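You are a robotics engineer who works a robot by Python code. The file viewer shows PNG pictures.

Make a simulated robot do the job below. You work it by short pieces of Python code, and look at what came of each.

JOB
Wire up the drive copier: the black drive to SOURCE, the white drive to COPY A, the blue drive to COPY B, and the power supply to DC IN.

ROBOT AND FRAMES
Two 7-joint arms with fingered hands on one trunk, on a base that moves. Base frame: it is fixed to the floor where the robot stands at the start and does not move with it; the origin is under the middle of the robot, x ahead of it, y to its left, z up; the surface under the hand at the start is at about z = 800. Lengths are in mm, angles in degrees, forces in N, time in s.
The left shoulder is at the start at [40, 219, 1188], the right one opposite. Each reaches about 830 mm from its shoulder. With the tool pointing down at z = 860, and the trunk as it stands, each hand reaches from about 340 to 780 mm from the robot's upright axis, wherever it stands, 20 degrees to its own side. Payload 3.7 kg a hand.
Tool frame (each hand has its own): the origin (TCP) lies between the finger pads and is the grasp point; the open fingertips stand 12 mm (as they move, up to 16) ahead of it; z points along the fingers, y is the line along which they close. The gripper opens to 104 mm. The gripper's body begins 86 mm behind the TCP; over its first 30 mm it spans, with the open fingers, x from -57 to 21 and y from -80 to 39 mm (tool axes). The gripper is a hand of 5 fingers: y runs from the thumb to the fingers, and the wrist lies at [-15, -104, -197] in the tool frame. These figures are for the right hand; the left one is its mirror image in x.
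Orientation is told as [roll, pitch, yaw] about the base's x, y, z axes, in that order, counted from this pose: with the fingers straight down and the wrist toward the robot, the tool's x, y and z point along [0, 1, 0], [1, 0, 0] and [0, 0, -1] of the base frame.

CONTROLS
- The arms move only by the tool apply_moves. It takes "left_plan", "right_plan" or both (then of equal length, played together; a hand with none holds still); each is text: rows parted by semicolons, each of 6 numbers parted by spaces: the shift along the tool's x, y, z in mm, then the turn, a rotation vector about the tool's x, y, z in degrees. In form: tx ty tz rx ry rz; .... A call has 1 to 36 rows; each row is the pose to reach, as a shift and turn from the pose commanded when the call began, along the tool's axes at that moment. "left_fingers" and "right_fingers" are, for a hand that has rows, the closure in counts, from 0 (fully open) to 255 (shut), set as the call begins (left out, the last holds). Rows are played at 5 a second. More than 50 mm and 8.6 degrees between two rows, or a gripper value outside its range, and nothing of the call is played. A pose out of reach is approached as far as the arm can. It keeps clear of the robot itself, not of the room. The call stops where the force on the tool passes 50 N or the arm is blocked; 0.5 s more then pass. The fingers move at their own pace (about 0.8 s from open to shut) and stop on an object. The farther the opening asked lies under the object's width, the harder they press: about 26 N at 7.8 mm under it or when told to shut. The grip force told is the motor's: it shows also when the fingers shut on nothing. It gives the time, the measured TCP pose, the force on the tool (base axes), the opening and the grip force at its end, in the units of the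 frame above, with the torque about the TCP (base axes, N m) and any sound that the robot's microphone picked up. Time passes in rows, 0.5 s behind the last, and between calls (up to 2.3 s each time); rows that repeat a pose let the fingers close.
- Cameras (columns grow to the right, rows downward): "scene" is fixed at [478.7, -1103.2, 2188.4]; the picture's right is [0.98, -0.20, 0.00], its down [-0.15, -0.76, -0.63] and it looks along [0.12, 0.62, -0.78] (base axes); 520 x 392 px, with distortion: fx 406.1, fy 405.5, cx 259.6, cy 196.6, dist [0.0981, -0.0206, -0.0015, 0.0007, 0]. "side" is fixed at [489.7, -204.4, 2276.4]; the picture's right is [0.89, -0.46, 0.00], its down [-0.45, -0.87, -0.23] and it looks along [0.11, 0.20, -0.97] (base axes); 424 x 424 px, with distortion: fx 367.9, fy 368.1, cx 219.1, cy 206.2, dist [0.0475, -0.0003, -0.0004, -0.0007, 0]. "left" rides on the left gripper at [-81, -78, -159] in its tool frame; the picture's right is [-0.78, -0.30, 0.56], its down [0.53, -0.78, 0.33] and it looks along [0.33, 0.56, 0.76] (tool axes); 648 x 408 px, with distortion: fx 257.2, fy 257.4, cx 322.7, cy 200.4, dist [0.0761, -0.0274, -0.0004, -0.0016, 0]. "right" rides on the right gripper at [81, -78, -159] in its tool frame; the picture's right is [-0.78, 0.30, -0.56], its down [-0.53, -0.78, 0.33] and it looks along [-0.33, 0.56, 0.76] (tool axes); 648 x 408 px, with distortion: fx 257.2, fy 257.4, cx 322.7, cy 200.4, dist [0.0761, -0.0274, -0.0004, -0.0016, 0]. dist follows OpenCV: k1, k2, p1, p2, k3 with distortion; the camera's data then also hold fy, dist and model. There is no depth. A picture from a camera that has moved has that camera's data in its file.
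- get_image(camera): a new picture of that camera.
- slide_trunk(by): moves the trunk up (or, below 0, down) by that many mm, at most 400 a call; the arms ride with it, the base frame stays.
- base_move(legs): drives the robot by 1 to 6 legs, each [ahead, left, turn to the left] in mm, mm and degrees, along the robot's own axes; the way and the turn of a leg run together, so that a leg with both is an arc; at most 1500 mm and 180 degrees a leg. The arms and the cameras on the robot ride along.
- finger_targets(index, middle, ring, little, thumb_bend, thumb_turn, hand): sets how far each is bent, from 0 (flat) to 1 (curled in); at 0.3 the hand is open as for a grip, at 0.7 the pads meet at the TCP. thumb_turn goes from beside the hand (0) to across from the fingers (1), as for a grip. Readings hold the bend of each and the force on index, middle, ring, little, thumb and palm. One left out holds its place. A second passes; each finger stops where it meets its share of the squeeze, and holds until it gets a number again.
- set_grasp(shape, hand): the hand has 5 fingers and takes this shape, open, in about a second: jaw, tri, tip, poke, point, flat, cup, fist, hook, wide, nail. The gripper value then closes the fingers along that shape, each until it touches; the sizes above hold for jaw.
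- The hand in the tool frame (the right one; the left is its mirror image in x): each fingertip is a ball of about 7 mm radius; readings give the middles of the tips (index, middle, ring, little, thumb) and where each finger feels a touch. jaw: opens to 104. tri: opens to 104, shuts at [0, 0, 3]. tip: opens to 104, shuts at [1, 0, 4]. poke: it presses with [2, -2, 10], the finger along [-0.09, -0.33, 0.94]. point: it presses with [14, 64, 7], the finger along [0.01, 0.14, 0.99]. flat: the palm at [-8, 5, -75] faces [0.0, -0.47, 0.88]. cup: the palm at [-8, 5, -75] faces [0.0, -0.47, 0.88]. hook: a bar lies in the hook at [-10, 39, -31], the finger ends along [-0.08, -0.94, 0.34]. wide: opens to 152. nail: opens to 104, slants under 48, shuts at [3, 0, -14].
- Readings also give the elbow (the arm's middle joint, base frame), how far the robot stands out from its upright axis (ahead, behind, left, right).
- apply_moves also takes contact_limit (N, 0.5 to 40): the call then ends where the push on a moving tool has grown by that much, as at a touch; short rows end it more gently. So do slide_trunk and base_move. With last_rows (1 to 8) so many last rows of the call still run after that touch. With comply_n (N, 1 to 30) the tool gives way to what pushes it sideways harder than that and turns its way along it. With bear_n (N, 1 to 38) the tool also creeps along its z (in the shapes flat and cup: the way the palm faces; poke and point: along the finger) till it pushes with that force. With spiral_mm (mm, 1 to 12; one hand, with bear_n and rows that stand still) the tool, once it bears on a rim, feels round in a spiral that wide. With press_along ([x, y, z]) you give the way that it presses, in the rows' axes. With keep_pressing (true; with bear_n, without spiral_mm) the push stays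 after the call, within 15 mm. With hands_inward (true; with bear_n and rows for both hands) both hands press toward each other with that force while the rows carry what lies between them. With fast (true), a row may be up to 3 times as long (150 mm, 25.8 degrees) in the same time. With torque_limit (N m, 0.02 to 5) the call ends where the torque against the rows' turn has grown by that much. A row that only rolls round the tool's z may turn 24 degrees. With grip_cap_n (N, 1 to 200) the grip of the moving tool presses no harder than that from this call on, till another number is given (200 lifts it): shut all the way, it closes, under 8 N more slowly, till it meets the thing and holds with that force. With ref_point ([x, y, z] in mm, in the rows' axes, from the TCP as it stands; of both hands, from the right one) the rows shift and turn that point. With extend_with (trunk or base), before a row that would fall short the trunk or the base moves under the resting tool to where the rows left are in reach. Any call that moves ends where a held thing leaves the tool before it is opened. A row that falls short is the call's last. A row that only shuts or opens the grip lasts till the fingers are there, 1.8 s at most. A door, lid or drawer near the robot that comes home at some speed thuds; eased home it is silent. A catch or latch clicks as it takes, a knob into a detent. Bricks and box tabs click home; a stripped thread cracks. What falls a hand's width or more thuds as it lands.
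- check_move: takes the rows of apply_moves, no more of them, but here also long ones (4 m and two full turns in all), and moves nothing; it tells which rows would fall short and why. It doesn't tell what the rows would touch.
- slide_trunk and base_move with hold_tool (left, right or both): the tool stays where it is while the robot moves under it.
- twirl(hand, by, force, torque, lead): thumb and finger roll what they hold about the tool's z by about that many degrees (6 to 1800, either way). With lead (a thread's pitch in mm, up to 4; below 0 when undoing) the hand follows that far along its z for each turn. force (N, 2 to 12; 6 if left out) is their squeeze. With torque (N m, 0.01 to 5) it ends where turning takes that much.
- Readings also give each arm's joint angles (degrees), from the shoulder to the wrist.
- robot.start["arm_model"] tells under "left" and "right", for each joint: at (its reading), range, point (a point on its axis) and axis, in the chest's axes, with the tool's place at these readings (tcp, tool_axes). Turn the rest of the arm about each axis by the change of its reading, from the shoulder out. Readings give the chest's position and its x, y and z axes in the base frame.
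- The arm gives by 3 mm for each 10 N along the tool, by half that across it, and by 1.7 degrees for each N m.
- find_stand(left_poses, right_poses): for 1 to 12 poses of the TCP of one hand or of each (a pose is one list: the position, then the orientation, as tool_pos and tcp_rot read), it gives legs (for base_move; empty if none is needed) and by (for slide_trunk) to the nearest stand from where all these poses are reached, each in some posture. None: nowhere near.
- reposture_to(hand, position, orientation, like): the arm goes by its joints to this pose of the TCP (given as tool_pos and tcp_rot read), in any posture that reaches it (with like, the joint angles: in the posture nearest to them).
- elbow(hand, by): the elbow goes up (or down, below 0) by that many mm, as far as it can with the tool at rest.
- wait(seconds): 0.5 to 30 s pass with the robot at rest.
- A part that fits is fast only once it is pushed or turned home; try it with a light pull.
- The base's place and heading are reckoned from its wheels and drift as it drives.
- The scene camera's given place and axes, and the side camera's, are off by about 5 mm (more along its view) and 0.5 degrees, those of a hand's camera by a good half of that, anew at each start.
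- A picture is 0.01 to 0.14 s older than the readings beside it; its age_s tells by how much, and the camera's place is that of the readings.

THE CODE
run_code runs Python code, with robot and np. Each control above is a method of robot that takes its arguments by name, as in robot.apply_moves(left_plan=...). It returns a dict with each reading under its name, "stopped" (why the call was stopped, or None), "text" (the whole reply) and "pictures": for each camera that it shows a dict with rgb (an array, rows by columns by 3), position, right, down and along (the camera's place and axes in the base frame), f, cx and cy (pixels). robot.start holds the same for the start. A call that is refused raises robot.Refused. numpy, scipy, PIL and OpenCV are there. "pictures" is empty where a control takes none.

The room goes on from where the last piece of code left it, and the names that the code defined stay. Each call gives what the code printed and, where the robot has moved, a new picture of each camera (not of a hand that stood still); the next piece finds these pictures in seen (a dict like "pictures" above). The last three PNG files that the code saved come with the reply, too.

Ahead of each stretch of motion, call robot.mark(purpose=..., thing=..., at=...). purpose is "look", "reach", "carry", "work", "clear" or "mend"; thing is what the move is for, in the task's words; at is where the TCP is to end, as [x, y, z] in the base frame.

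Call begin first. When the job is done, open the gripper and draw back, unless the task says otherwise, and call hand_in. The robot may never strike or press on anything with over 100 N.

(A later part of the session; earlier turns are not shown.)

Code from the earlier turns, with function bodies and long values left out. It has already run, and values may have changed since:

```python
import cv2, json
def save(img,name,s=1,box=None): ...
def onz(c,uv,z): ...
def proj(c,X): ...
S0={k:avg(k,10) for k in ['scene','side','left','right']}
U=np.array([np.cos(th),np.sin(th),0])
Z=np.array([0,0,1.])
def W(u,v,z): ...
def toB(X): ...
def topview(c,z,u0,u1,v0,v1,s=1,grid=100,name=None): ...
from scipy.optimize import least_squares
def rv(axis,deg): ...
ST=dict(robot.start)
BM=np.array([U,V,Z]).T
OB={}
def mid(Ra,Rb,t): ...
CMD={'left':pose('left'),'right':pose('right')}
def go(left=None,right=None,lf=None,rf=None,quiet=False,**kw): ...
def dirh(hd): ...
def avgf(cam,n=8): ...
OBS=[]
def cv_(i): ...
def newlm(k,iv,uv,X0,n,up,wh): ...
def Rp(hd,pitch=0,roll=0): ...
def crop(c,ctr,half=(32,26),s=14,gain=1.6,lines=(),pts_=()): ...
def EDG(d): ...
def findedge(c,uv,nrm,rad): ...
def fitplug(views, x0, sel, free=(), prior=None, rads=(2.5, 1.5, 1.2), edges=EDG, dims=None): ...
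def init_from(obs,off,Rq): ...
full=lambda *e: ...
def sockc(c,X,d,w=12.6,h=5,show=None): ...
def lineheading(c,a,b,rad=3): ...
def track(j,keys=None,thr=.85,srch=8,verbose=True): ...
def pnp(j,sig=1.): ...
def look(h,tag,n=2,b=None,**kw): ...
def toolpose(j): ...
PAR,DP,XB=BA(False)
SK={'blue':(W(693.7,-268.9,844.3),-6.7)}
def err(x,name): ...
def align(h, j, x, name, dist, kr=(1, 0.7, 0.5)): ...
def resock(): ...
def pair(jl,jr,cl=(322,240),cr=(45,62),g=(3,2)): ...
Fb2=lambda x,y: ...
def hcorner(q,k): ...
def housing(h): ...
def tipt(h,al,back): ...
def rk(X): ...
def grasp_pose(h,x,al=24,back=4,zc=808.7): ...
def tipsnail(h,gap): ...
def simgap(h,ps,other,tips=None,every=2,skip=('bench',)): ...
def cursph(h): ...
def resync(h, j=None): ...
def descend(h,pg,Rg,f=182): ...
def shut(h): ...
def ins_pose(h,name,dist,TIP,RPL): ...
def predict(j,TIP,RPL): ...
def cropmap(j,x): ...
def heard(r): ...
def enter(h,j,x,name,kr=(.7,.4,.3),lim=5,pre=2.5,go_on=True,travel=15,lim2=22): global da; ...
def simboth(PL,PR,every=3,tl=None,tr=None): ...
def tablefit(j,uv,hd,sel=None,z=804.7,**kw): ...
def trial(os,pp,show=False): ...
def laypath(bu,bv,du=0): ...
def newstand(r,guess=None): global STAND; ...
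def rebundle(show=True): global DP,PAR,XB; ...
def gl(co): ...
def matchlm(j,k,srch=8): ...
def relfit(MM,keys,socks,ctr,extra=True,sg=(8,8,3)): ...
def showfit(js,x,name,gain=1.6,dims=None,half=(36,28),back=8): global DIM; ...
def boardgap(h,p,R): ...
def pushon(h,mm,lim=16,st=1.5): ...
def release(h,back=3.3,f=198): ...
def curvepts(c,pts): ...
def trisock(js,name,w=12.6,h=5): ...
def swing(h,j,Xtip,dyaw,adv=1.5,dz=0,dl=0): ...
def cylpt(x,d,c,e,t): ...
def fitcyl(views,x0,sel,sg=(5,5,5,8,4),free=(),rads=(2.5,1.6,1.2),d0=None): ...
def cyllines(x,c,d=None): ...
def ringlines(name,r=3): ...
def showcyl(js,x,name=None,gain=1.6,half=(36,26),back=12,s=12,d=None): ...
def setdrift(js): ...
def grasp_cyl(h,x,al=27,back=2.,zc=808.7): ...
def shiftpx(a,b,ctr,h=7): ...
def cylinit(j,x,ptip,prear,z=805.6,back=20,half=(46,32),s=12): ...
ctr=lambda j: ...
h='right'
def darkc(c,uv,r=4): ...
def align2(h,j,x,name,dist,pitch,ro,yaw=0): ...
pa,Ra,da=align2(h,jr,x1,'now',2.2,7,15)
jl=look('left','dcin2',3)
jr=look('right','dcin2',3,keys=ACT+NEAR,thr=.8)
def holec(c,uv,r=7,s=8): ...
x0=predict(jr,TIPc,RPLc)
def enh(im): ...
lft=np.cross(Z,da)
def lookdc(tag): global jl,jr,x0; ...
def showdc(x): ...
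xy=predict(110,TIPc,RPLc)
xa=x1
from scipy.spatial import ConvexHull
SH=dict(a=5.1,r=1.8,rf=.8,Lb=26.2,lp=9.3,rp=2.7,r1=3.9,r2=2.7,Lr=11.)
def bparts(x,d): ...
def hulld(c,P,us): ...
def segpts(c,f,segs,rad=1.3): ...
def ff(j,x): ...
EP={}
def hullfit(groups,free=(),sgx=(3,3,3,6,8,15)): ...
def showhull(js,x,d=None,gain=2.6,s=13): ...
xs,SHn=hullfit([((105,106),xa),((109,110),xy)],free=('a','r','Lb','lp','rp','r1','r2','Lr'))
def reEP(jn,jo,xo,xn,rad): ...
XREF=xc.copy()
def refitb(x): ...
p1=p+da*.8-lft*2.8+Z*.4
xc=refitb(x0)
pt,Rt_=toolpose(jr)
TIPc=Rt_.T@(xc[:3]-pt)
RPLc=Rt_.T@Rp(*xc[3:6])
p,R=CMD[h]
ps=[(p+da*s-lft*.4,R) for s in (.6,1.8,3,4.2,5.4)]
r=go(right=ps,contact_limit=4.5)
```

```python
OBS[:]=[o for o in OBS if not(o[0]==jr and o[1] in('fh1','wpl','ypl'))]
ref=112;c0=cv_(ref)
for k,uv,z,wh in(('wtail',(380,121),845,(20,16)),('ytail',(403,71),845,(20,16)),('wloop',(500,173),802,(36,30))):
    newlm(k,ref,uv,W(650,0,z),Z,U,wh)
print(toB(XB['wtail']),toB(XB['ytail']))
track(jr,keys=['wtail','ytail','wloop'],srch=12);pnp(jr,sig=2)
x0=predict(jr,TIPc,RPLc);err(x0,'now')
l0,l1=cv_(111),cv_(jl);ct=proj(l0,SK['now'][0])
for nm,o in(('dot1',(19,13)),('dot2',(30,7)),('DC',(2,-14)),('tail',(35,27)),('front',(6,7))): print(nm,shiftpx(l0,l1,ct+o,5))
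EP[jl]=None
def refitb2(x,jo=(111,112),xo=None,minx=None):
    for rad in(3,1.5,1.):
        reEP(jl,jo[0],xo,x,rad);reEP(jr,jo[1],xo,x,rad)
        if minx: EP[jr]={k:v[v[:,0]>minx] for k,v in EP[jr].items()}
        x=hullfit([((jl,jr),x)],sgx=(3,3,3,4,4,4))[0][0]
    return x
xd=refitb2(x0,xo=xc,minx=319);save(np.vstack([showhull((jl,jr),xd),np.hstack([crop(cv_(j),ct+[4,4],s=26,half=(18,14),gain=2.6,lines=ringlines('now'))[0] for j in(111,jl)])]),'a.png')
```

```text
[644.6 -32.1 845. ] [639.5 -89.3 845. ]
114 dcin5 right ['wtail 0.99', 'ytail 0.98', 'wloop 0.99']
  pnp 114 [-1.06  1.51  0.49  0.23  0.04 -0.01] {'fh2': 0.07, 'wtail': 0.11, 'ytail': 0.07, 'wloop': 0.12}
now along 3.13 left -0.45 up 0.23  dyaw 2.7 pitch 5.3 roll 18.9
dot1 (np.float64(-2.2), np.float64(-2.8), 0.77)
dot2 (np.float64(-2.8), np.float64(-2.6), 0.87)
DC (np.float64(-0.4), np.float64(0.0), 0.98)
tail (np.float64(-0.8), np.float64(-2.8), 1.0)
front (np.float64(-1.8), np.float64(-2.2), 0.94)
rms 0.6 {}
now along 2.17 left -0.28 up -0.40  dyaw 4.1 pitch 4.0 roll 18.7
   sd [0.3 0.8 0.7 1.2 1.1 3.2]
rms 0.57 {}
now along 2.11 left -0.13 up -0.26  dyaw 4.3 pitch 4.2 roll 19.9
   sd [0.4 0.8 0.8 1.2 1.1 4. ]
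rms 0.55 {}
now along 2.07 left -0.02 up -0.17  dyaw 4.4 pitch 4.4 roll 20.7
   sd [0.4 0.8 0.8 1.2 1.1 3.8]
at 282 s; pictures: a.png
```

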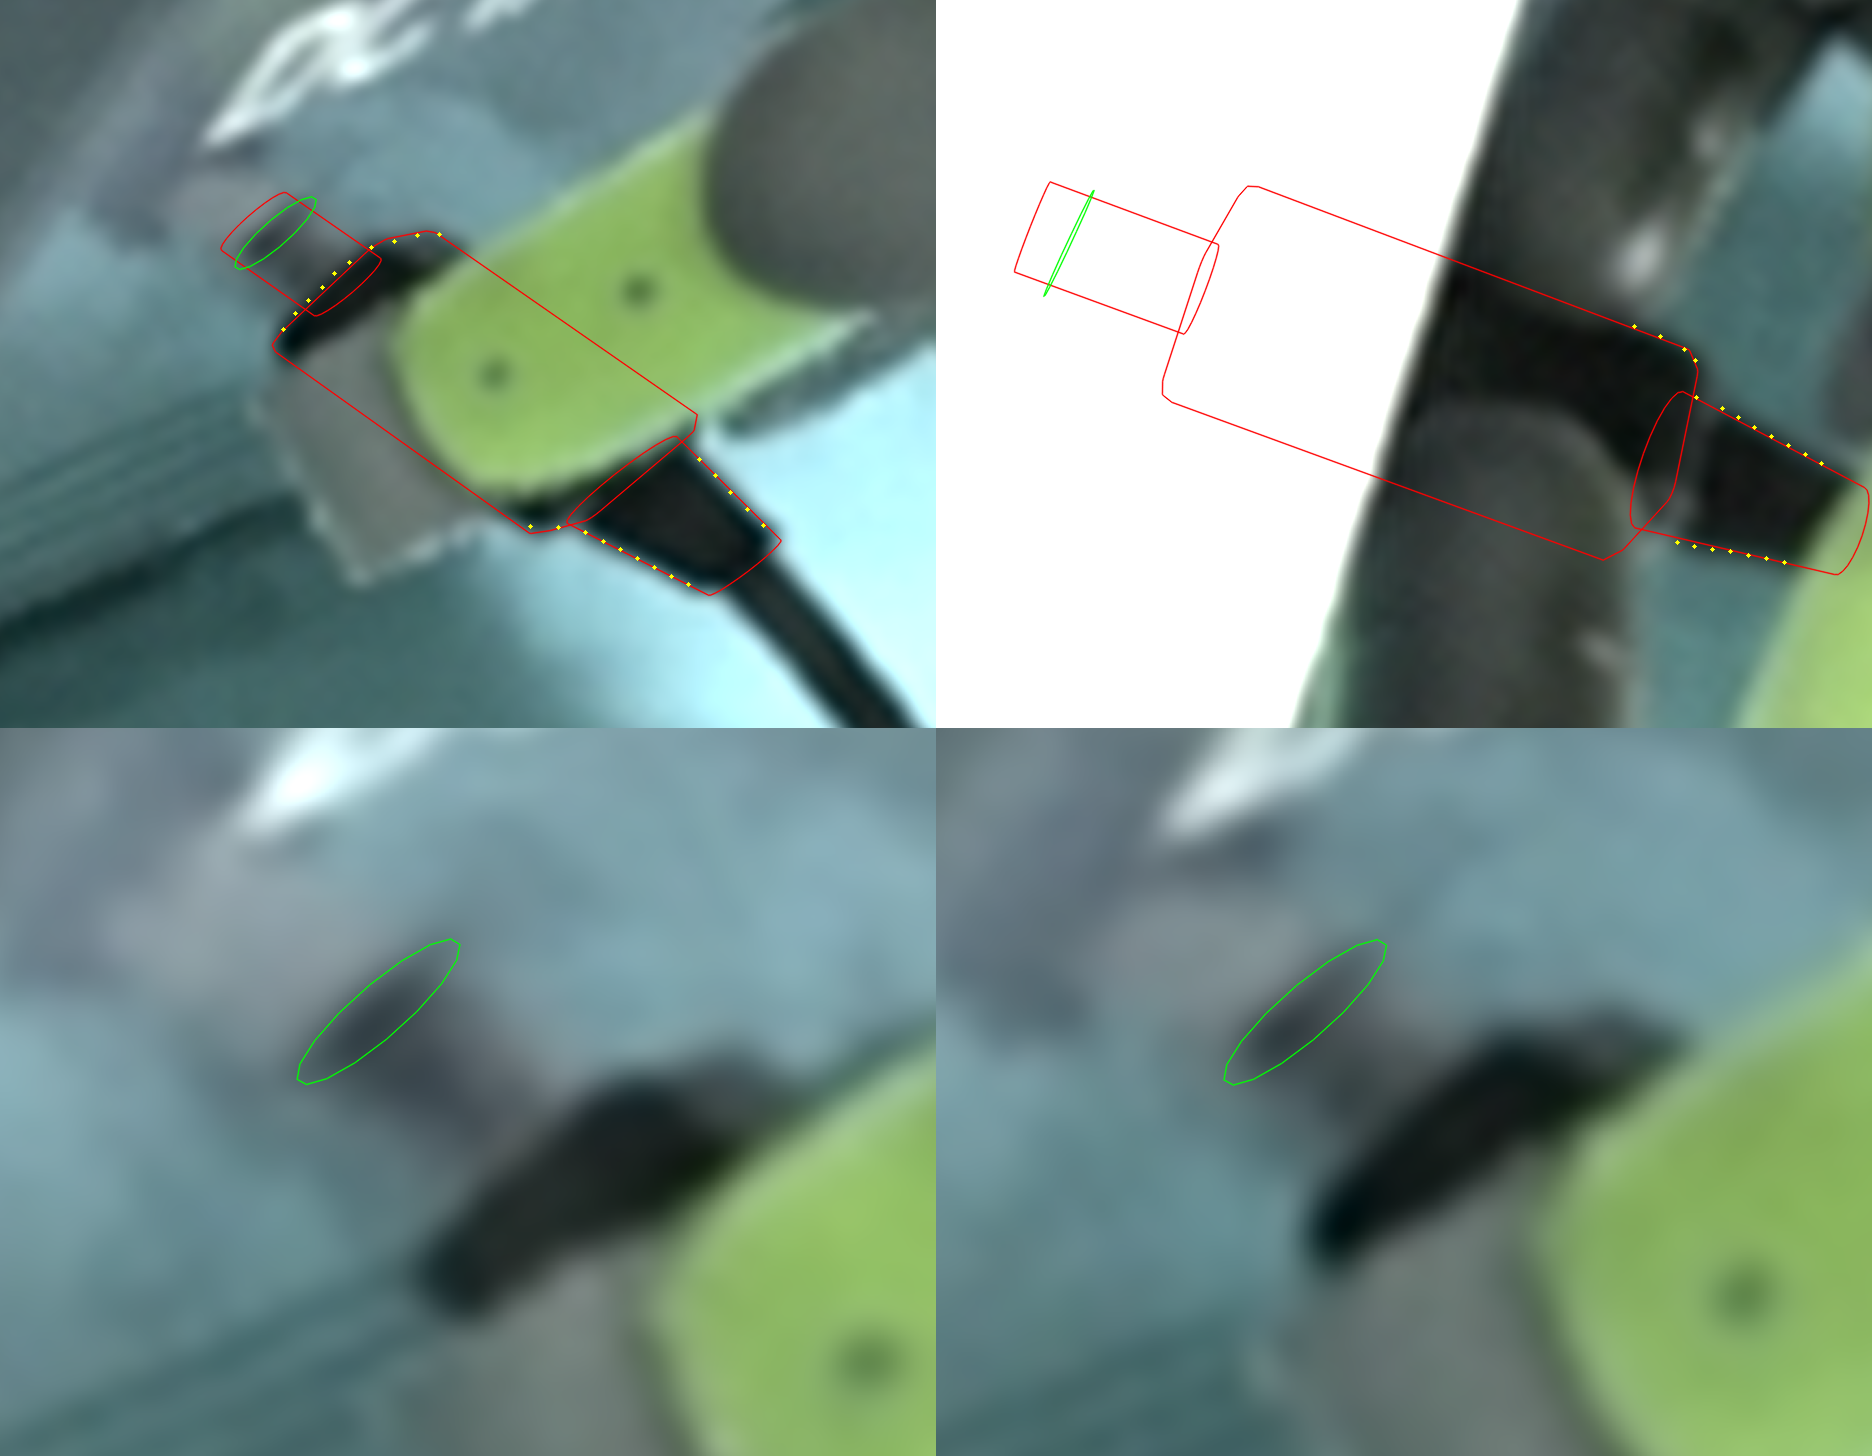

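```python
p,R=CMD[h];pt,Rt_=toolpose(jr);tt=Rt_.T@(xd[:3]-pt);Rn=rv(Z,-2.5)@R
pn=p+R@tt-Rn@tt+lft*1.0+Z*1.7
print(toB(pn-p),boardgap(h,rk(pt),Rt_),boardgap(h,rk(pt)+(pn-p)+da*4,rv(Z,-2.5)@Rt_))
ps=[(p+(pn-p)*.5+da*.5,mid(R,Rn,.5)),(pn+da*1.3,Rn),(pn+da*2.6,Rn),(pn+da*4,Rn)]
r=go(right=ps,contact_limit=7);print(heard(r))
def lookdc2(tag):
    global jl,jr,x0
    jl=look('left',tag,4);jr=look('right',tag,3,keys=['wtail','ytail','wloop'],thr=.8,srch=12)
    OBS.append((jr,'fh2',holec(cv_(jr),proj(cv_(jr),XB['fh2']))[0]));pnp(jr,sig=2);x0=predict(jr,TIPc,RPLc);err(x0,'now')
TIPc=tt;RPLc=Rt_.T@Rp(*xd[3:6])
lookdc2('dcin6');print('DC',shiftpx(l0,cv_(jl),ct+(2,-14),5))
save(np.vstack([showhull((jl,jr),x0),np.hstack([crop(cv_(j),ct+[4,4],s=26,half=(18,14),gain=2.6,lines=ringlines('now'))[0] for j in(113,jl)])]),'a.png')
```

```text
[0.1 2.1 1.7] 7.712566911405357 4.200147615627227
t 283.0 stopped: None
  right uvz [658.   76.1 832.1] {'tcp_rot': [19.5, 14.7, -82.2], 'contact_force': [-7.4, -1.6, -0.3], 'torque': [0.03, -0.1, 0.03], 'finger_gap': 3.7, 'finger_force': 25.8, 'finger forces': [22.6, 0.0, 0.0, 0.0, 23.0, 0.1], 'joint angles': [36.7, 12.6, -3.3, 73.9, -10.8, -93.9, 96.1]}
   ["right joints allow a turn about the tool's z of: [60.0, -100.0]"]
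[]
115 dcin6 left ['ofan 1.00', 'pfan 1.00', 'kdata 1.00']
  pnp 115 [-0.   -0.02 -1.26  0.01  0.09 -0.  ] {'ofan': 0.23, 'pfan': 0.07, 'kdata': 0.14}
116 dcin6 right ['wtail 0.99', 'ytail 0.98', 'wloop 0.99']
  pnp 116 [-0.33  0.59 -0.3   0.01  0.08 -0.06] {'wtail': 0.24, 'ytail': 0.2, 'wloop': 0.07}
  pnp 116 [-0.67  0.49  0.36  0.14  0.08  0.05] {'wtail': 0.34, 'ytail': 0.25, 'wloop': 0.03, 'fh2': 0.05}
now along 3.86 left -0.13 up 0.83  dyaw 2.2 pitch 4.0 roll 20.6
DC (np.float64(-0.8), np.float64(0.0), 0.97)
at 283 s; pictures: scene, side, a.png
```

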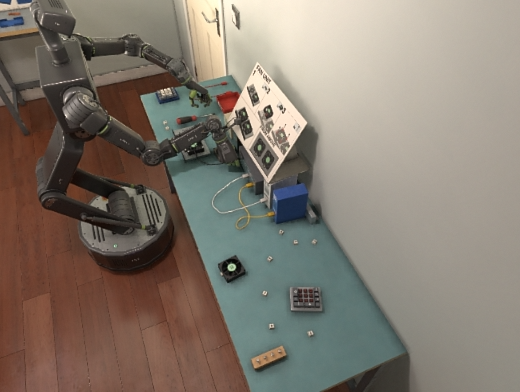

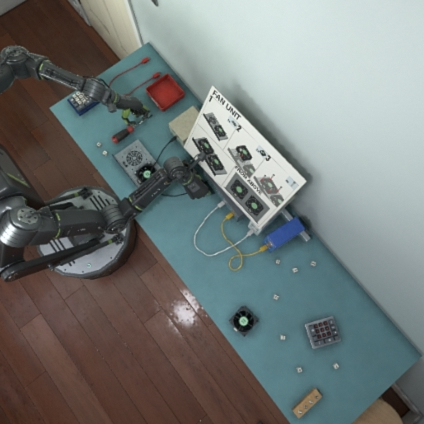

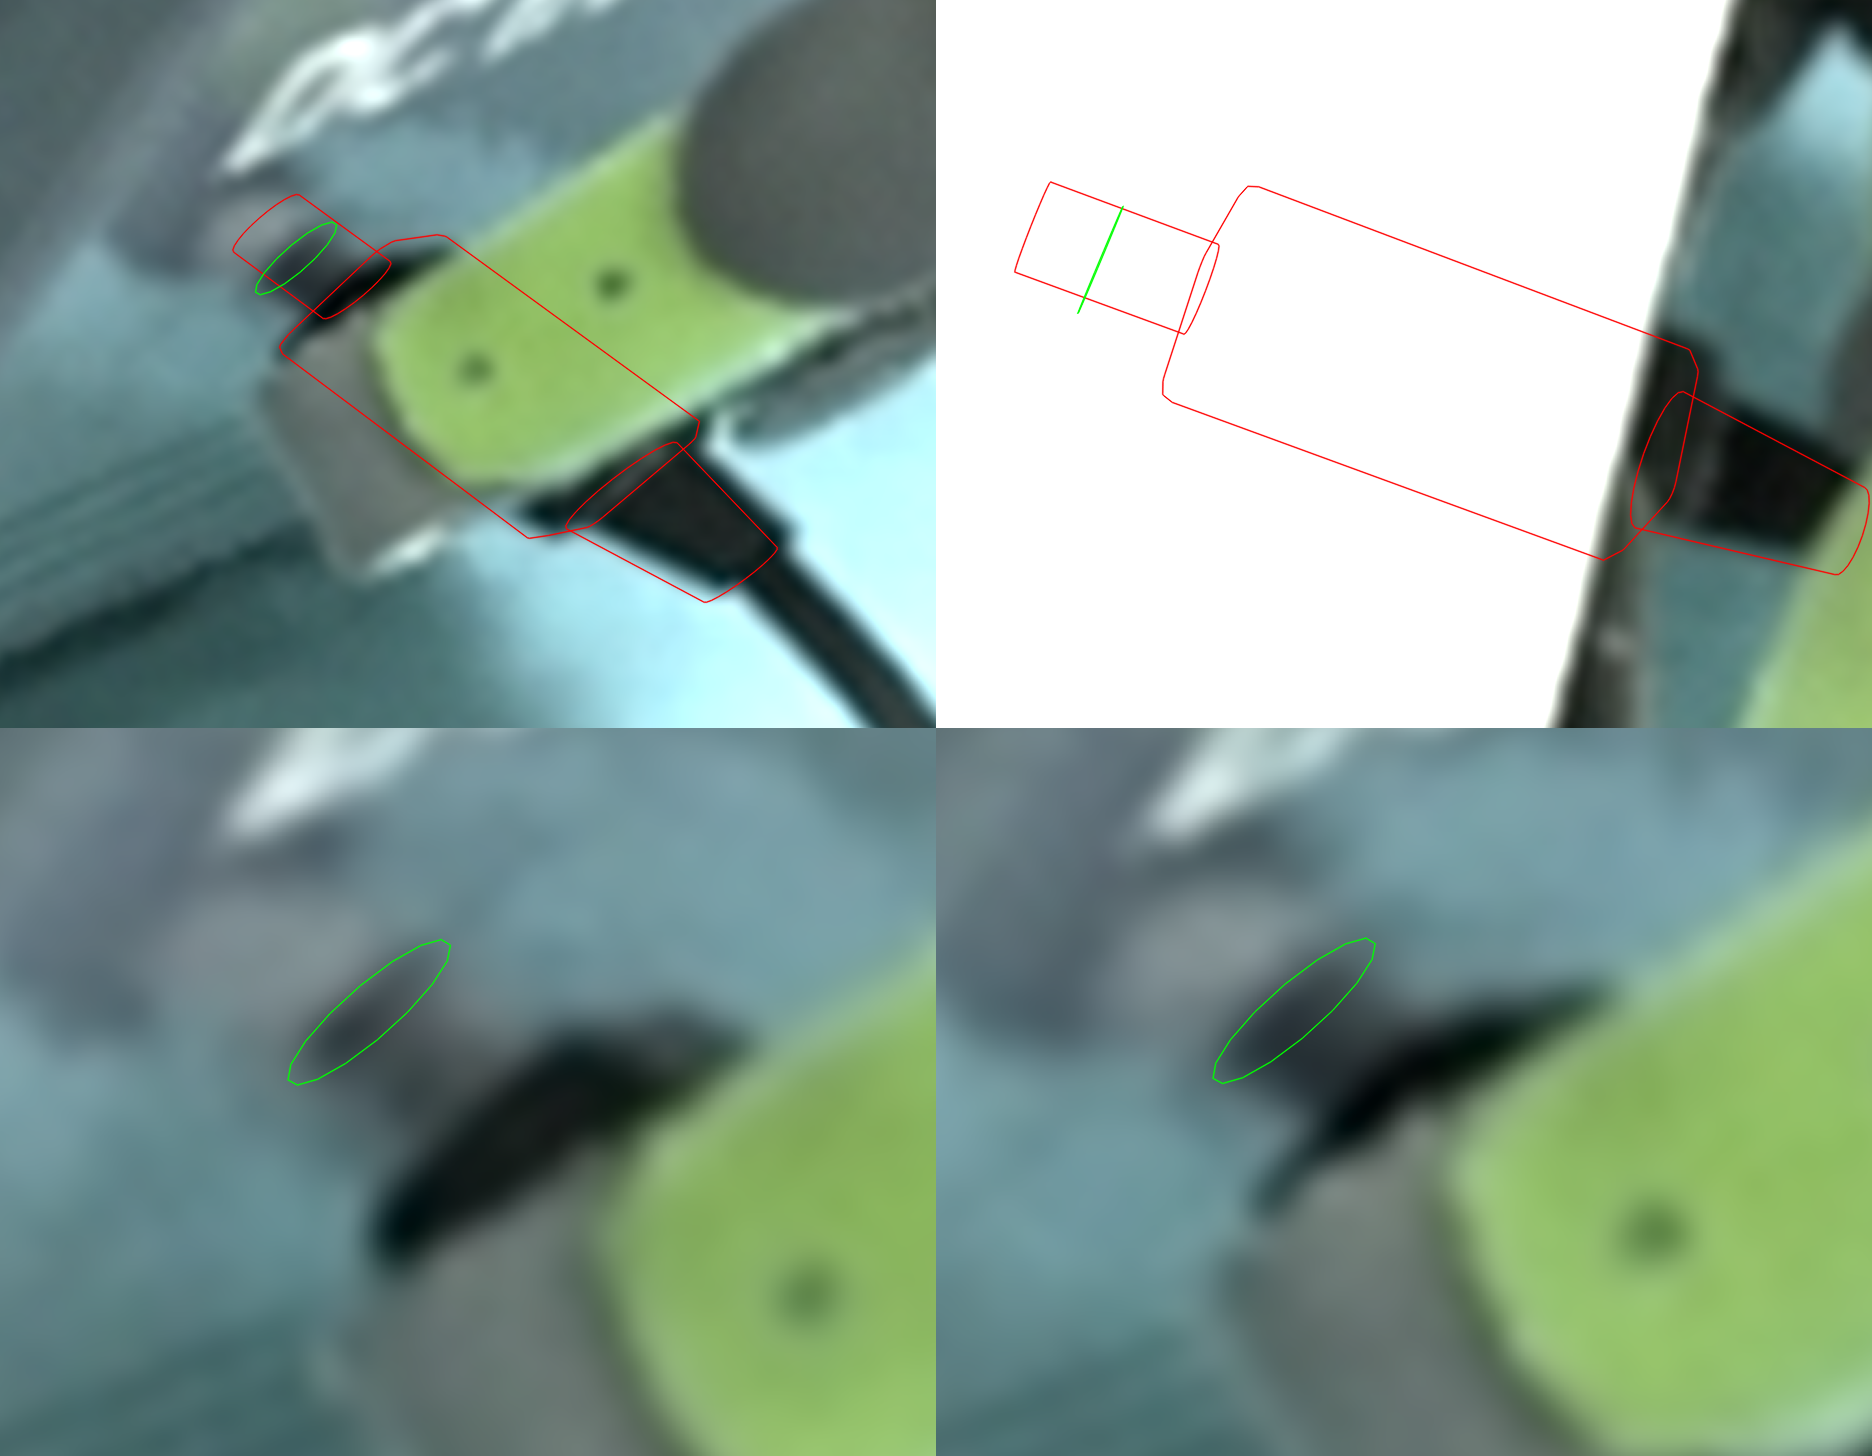

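```python
xi=x0.copy();xi[3]+=2.5;xi[:3]=SK['now'][0]+dirh(-2.74)*3.1;xi[4]=3
for rad in(2.5,1.5,1.):
    reEP(jl,111,xc,xi,rad);reEP(jr,112,xc,xi,rad);EP[jr]={k:v[v[:,0]>329] for k,v in EP[jr].items() if (v[:,0]>329).any()}
    xi=hullfit([((jl,jr),xi)],sgx=(1,.5,.5,4,4,4))[0][0]
save(showhull((jl,jr),xi),'a.png');pt,Rt_=toolpose(jr)
print('gap',boardgap(h,rk(pt),Rt_),'pinch rel tip',Rp(-2.74).T@(pt+Rt_@[3,0,-14]-xi[:3]),'tool y',BM.T@Rt_[:,1])
```

```text
rms 1.15 {}
now along 2.69 left -0.04 up 0.02  dyaw 3.4 pitch 2.1 roll 21.3
   sd [0.3 0.4 0.4 0.7 0.6 3.4]
rms 1.32 {}
now along 2.92 left -0.22 up 0.01  dyaw 3.1 pitch 2.1 roll 21.3
   sd [0.2 0.4 0.3 0.7 0.6 3.3]
rms 1.03 {}
now along 2.90 left -0.27 up -0.02  dyaw 3.0 pitch 2.0 roll 20.7
   sd [0.2 0.4 0.4 0.6 0.6 3.5]
gap 4.960600733371288 pinch rel tip [-26.3  -3.3   0.1] tool y [-0.1 -1.  -0.3]
at 283 s; pictures: a.png
```

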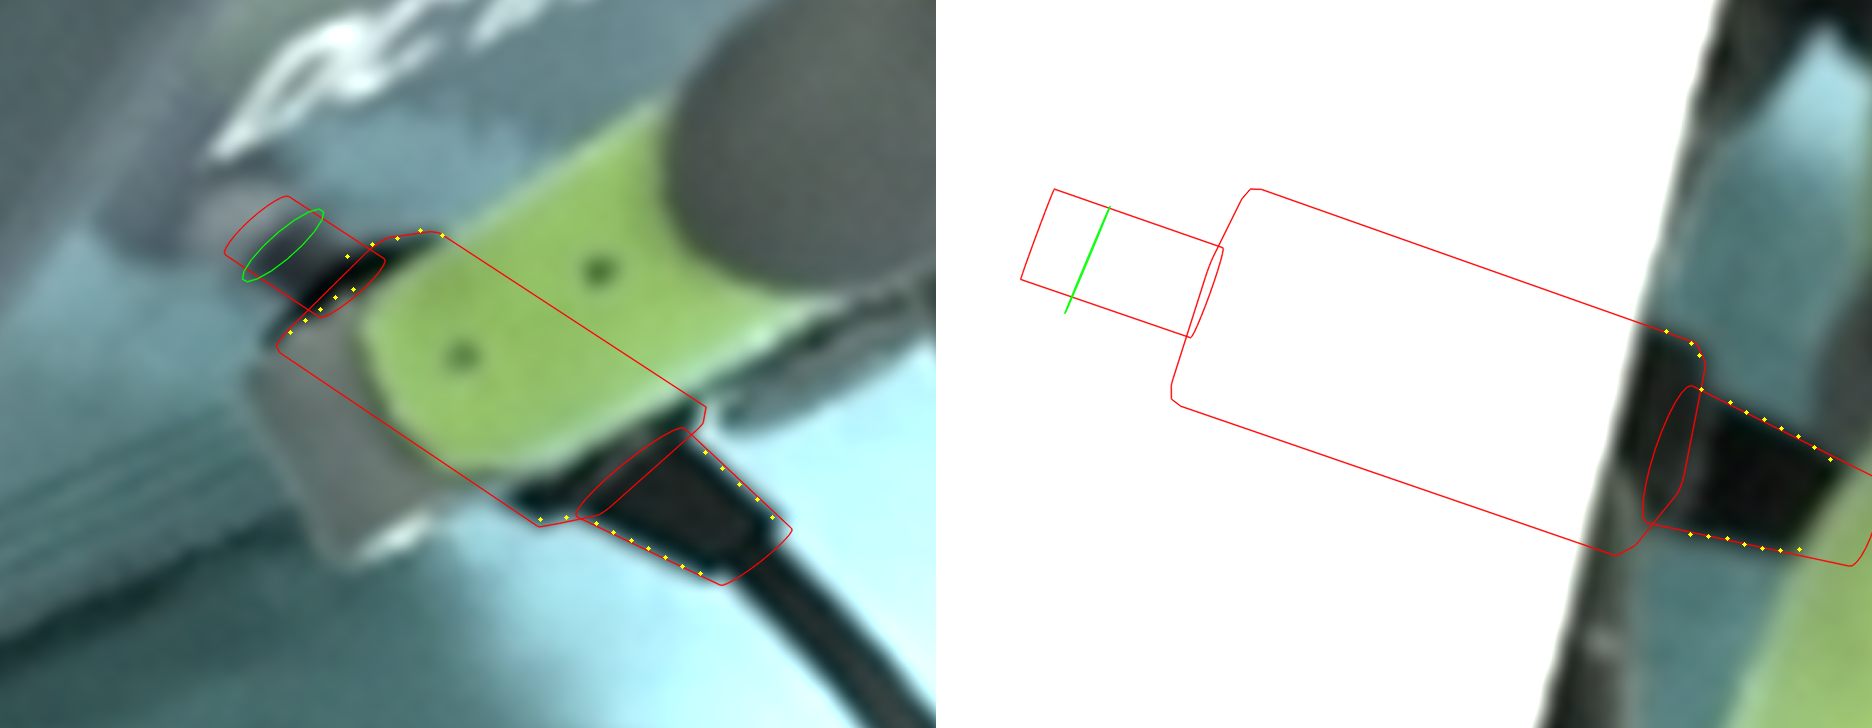

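```python
p,R=CMD[h];pv=Rt_.T@(xi[:3]-Rp(xi[3],xi[4])[:,0]*26.3-pt);print(pv)
Rn=R@rv([0,1,0],7.5);pn=p+R@pv-Rn@pv+lft*1.5+Z*.9
print([round(float(boardgap(h,rk(pt)+(pn-p)+da*s,Rt_@rv([0,1,0],7.5))),1) for s in(0,6,17)])
simgap(h,[(pn,Rn),(pn+da*17,Rn)],None,every=1)
ps=[(p+R@pv-(R@rv([0,1,0],7.5*t))@pv+(lft*1.5+Z*.9)*t,R@rv([0,1,0],7.5*t)) for t in(.25,.5,.75,1)]
r=go(right=ps,contact_limit=8);print(heard(r))
if not r['stopped']: r=pushon(h,7.5,lim=12)
jl=look('left','dcin7',4);print('DC',shiftpx(l0,cv_(jl),ct+(2,-14),5))
save(np.hstack([crop(cv_(j),ct+[12,8],s=13,half=(36,28),gain=2.6,lines=ringlines('now'))[0] for j in(115,jl)]),'a.png')
```

```text
[  2.6  -1.6 -12.6]
[26.4, 21.3, 11.9]
r 0 [663.  79. 837.] [ 33.  12.  -3.  78. -13. -89. 101.] err0 ('copier', np.float64(0.7), 12) other None
r 1 [680.  78. 837.] [ 36.  12.  -3.  73. -13. -86. 101.] err0 ('copier', np.float64(-16.3), 12) other None
t 284.3 stopped: None
  right uvz [661.   77.  832.6] {'tcp_rot': [26.6, 15.0, -82.5], 'contact_force': [-7.1, -2.6, -1.8], 'torque': [0.01, -0.05, -0.03], 'finger_gap': 4.3, 'finger_force': 25.4, 'finger forces': [24.7, 0.1, 0.0, 0.0, 22.9, 0.0], 'joint angles': [32.3, 12.9, -3.6, 79.1, -11.3, -89.5, 101.6]}
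   ["right joints allow a turn about the tool's z of: [90.0, -100.0]"]
[]
[666.8  78.1 833.5] F along -11.5 left 1.1 up -0.3 [-0.01, -0.13, 0.0] [24.2, 0.0, 0.0, 0.1, 25.2, 0.0] ['heard: snap'] None ['right_touch: [[2.9, 2.5, -12.9], -, -, -, [2.1, -7.8, -14.7]]']
117 dcin7 left ['ofan 1.00', 'pfan 1.00', 'kdata 1.00']
  pnp 117 [ 0.2   0.04 -1.44  0.01  0.08  0.02] {'ofan': 0.25, 'pfan': 0.08, 'kdata': 0.17}
DC (np.float64(-2.0), np.float64(-0.6), 0.94)
at 286 s; pictures: scene, right, side, a.png
```

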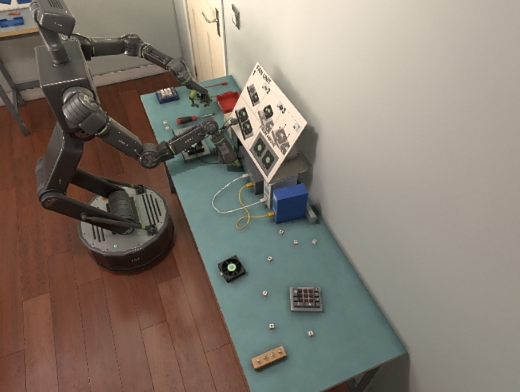

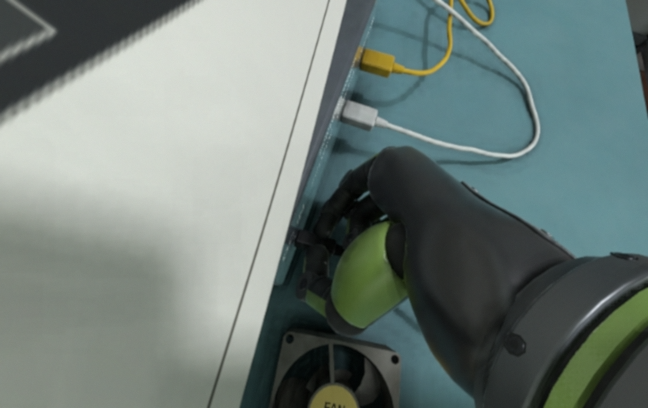

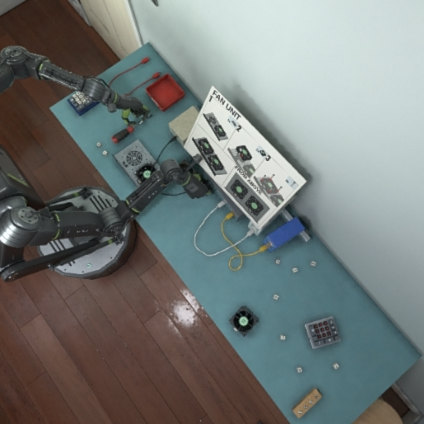

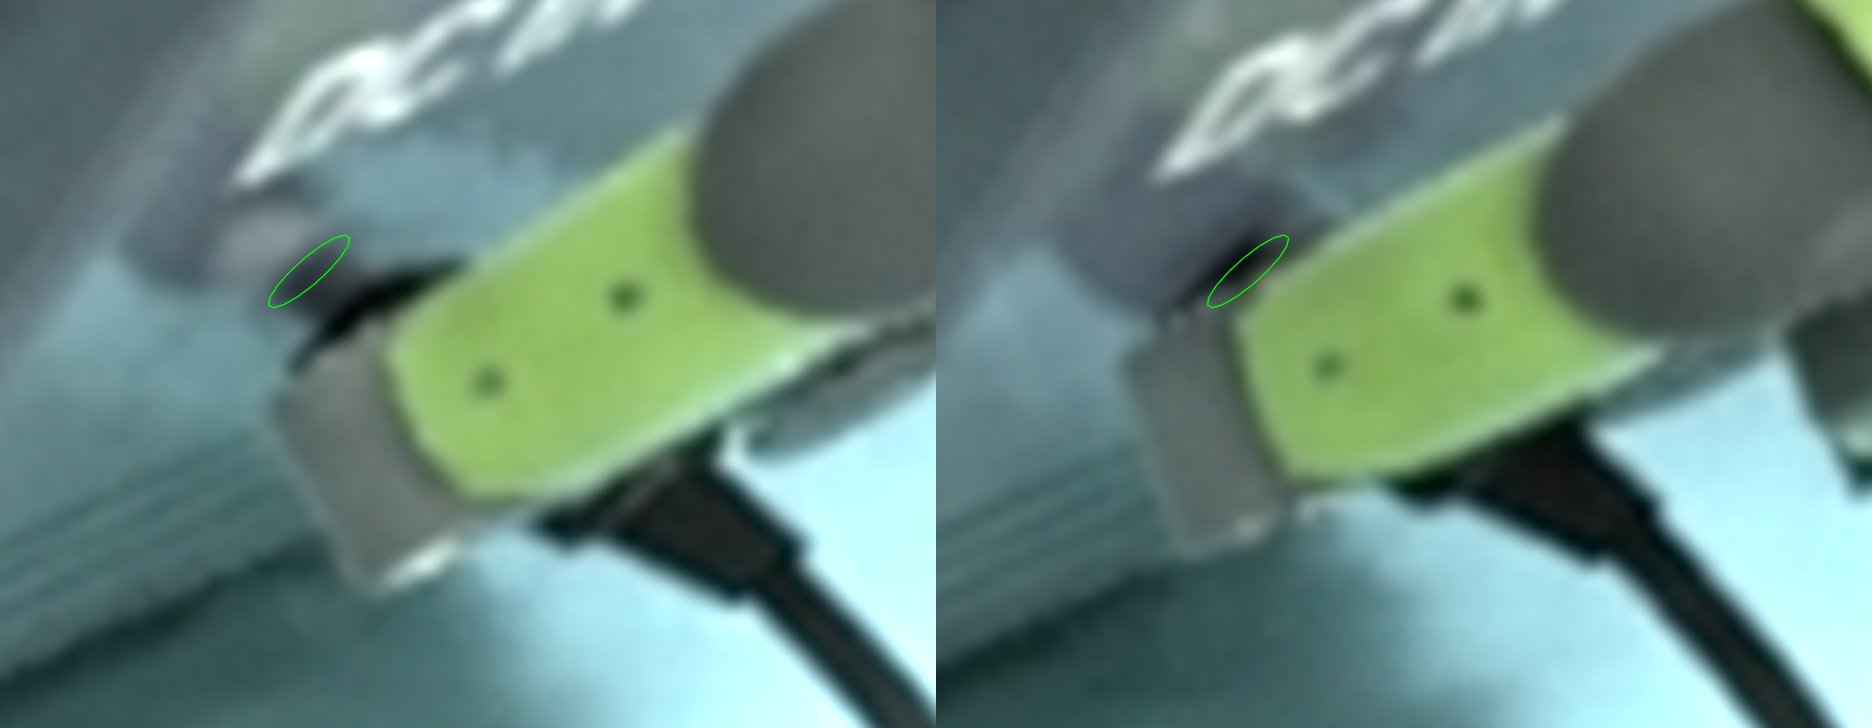

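```python
for k,(c,Rb,hf) in OB.items(): print(k,toB(c).round(),hf.round())
print({k:v for k,v in ST.items() if 'stand' in k or 'robot' in k or 'trunk' in k or 'chest' in k})
a=avgf('scene',6);b=avgf('side',6)
save(np.hstack([cv2.resize(a['rgb'][0:300,0:330],None,fx=3,fy=3,interpolation=cv2.INTER_CUBIC),cv2.resize(b['rgb'][0:300,0:300],None,fx=3,fy=3,interpolation=cv2.INTER_CUBIC)]),'a.png')
```

```text
bench [620. -75. 781.] [265. 855.  21.]
wall [ 945. -550. 1250.] [  55. 1450. 1250.]
board [ 766.    5. 1103.] [  3. 210. 150.]
black [762. 199. 884.] [64. 29. 82.]
white [ 761. -170.  885.] [63. 27. 83.]
blue [ 753. -268.  885.] [63. 27. 83.]
copier [736.  -4. 847.] [ 68. 122.  45.]
psu [762. 312. 844.] [64. 50. 42.]
plate [506. 310. 812.] [ 64. 120.  10.]
fan [ 452. -420.  816.] [48. 45. 14.]
tray [785. 522. 821.] [65. 68. 19.]
foot [783.   5. 970.] [ 94. 210.   2.]
oldfan [634. 179. 814.] [44. 43. 12.]
keypad [ 657. -648.  818.] [58. 44. 17.]
block [ 455. -788.  824.] [57. 20. 22.]
rail [848.  24. 824.] [ 14. 376.  22.]
yplugB [656. -86. 844.] [20.  9.  6.]
yplugblue [ 680. -268.  844.] [20.  9.  6.]
ycoil [ 554. -235.  838.] [31. 30. 36.]
wplugA [660. -30. 844.] [20. 10.  6.]
pfan [508. 256. 822.] [42. 42. 20.]
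driver [577. 486. 817.] [112.  18.  15.]
bkeypad [491. 717. 819.] [56. 52. 17.]
{'trunk travel left (down, up)': [-426.0, 45.0], 'robot x, y, heading': [-21.9, 438.4, 10.5], 'stands out': [618.0, 326.0, 417.0, 411.0], 'chest position': [-22.8, 439.9, 1189.0], 'chest axes': [[0.9832, 0.1823, -0.0009], [-0.1823, 0.9832, 0.0003], [0.0009, -0.0001, 1.0]]}
at 286 s; pictures: a.png
```

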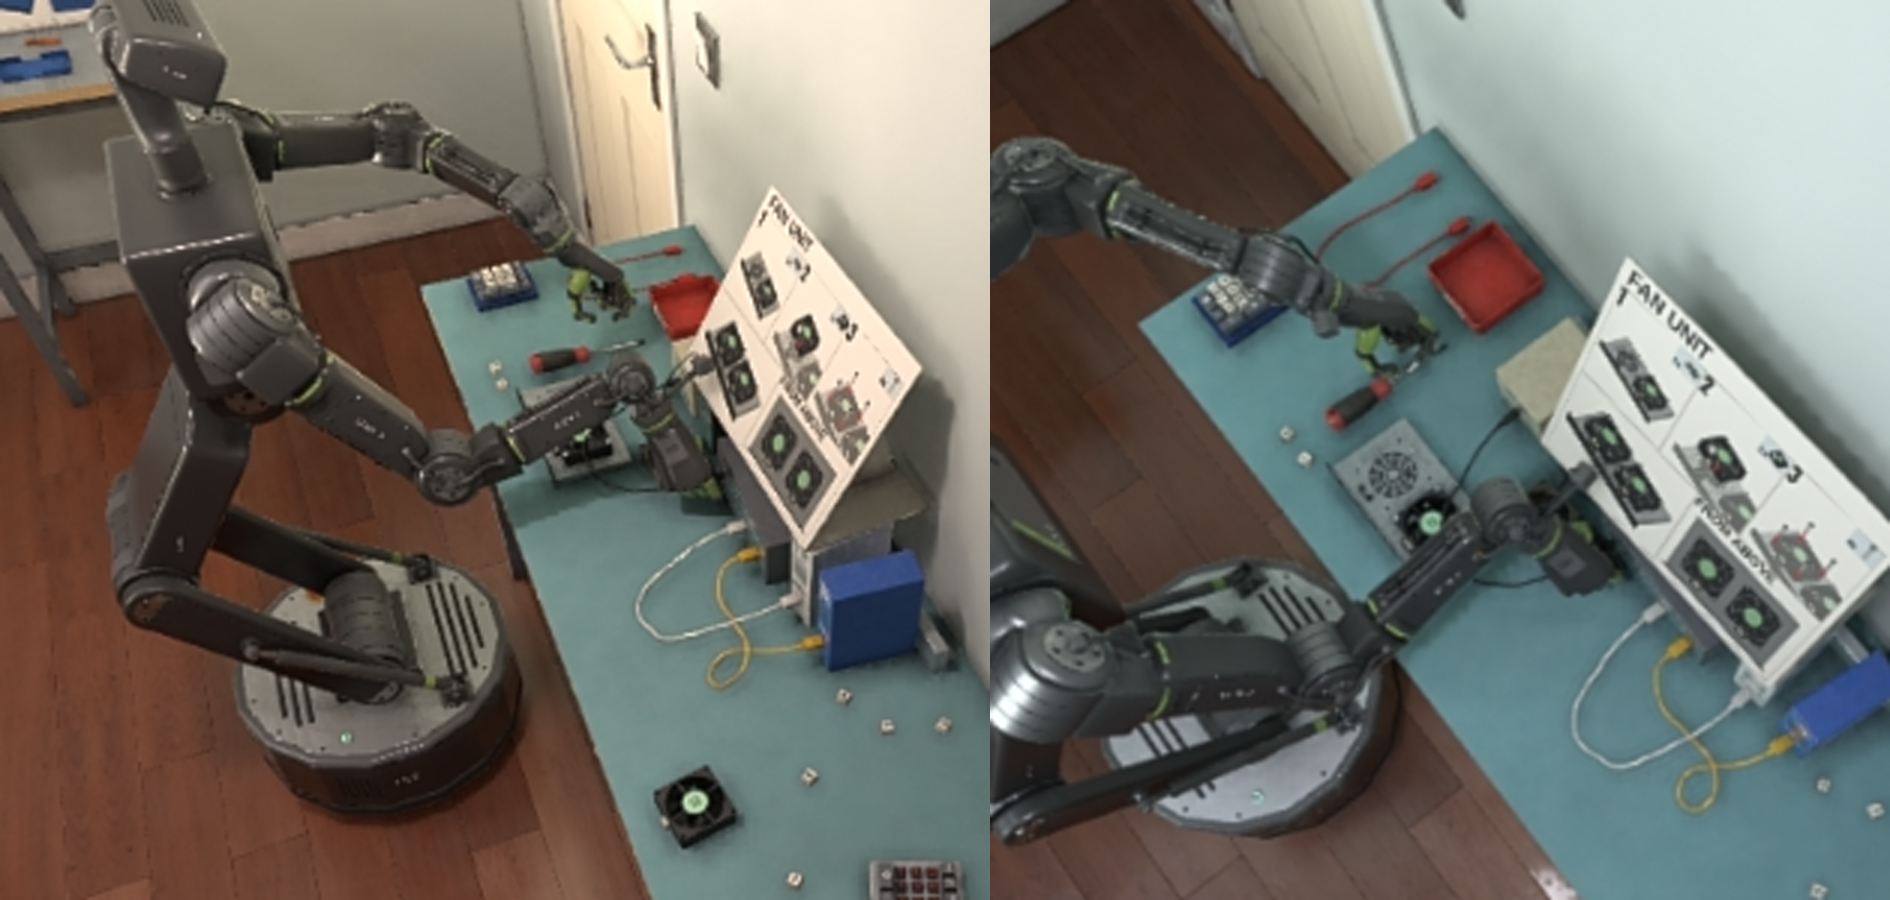

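```python
print('leg foot',toB(onz(a,(518/3,578/3),0)),toB(onz(a,(512/3,575/3),0)),toB(onz(a,(526/3,578/3),0)))
for px in [(522,680),(480,775),(400,812),(320,810),(240,720)]: print(px,toB(onz(a,np.array(px)/3,30)).round())
for px in [(505,650),(470,725),(400,765),(330,770),(262,720),(245,670),(300,590),(420,560)]: print('top',px,toB(onz(a,np.array(px)/3,230)).round())
im=cv2.resize(a['rgb'][130:290,60:220],None,fx=6,fy=6,interpolation=cv2.INTER_CUBIC);im=(255*(im/255)**.6).astype(np.uint8)
for z,col in((0,(255,255,0)),(230,(0,255,255))):
  for r_ in (250,300):
    for t in np.linspace(0,6.28,60):
        q=(proj(a,W(70+r_*np.cos(t),439+r_*np.sin(t),z))-[60,130]+.5)*6;cv2.circle(im,(int(q[0]),int(q[1])),2,col,-1)
tv=topview(S0['side'],802,400,900,400,900,s=1.92,grid=50)
save(np.hstack([im,tv]),'a.png')
```

```text
leg foot [388.1 736.2   0. ] [377.6 750.4   0. ] [405.2 729.2   0. ]
(522, 680) [321. 429.  30.]
(480, 775) [184. 233.  30.]
(400, 812) [ 21. 211.  30.]
(320, 810) [-121.  276.   30.]
(240, 720) [-237.  552.   30.]
top (505, 650) [303. 364. 230.]
top (470, 725) [199. 216. 230.]
top (400, 765) [ 62. 180. 230.]
top (330, 770) [-56. 218. 230.]
top (262, 720) [-154.  376.  230.]
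top (245, 670) [-168.  507.  230.]
top (300, 590) [-42. 671. 230.]
top (420, 560) [199. 661. 230.]
at 286 s; pictures: a.png
```

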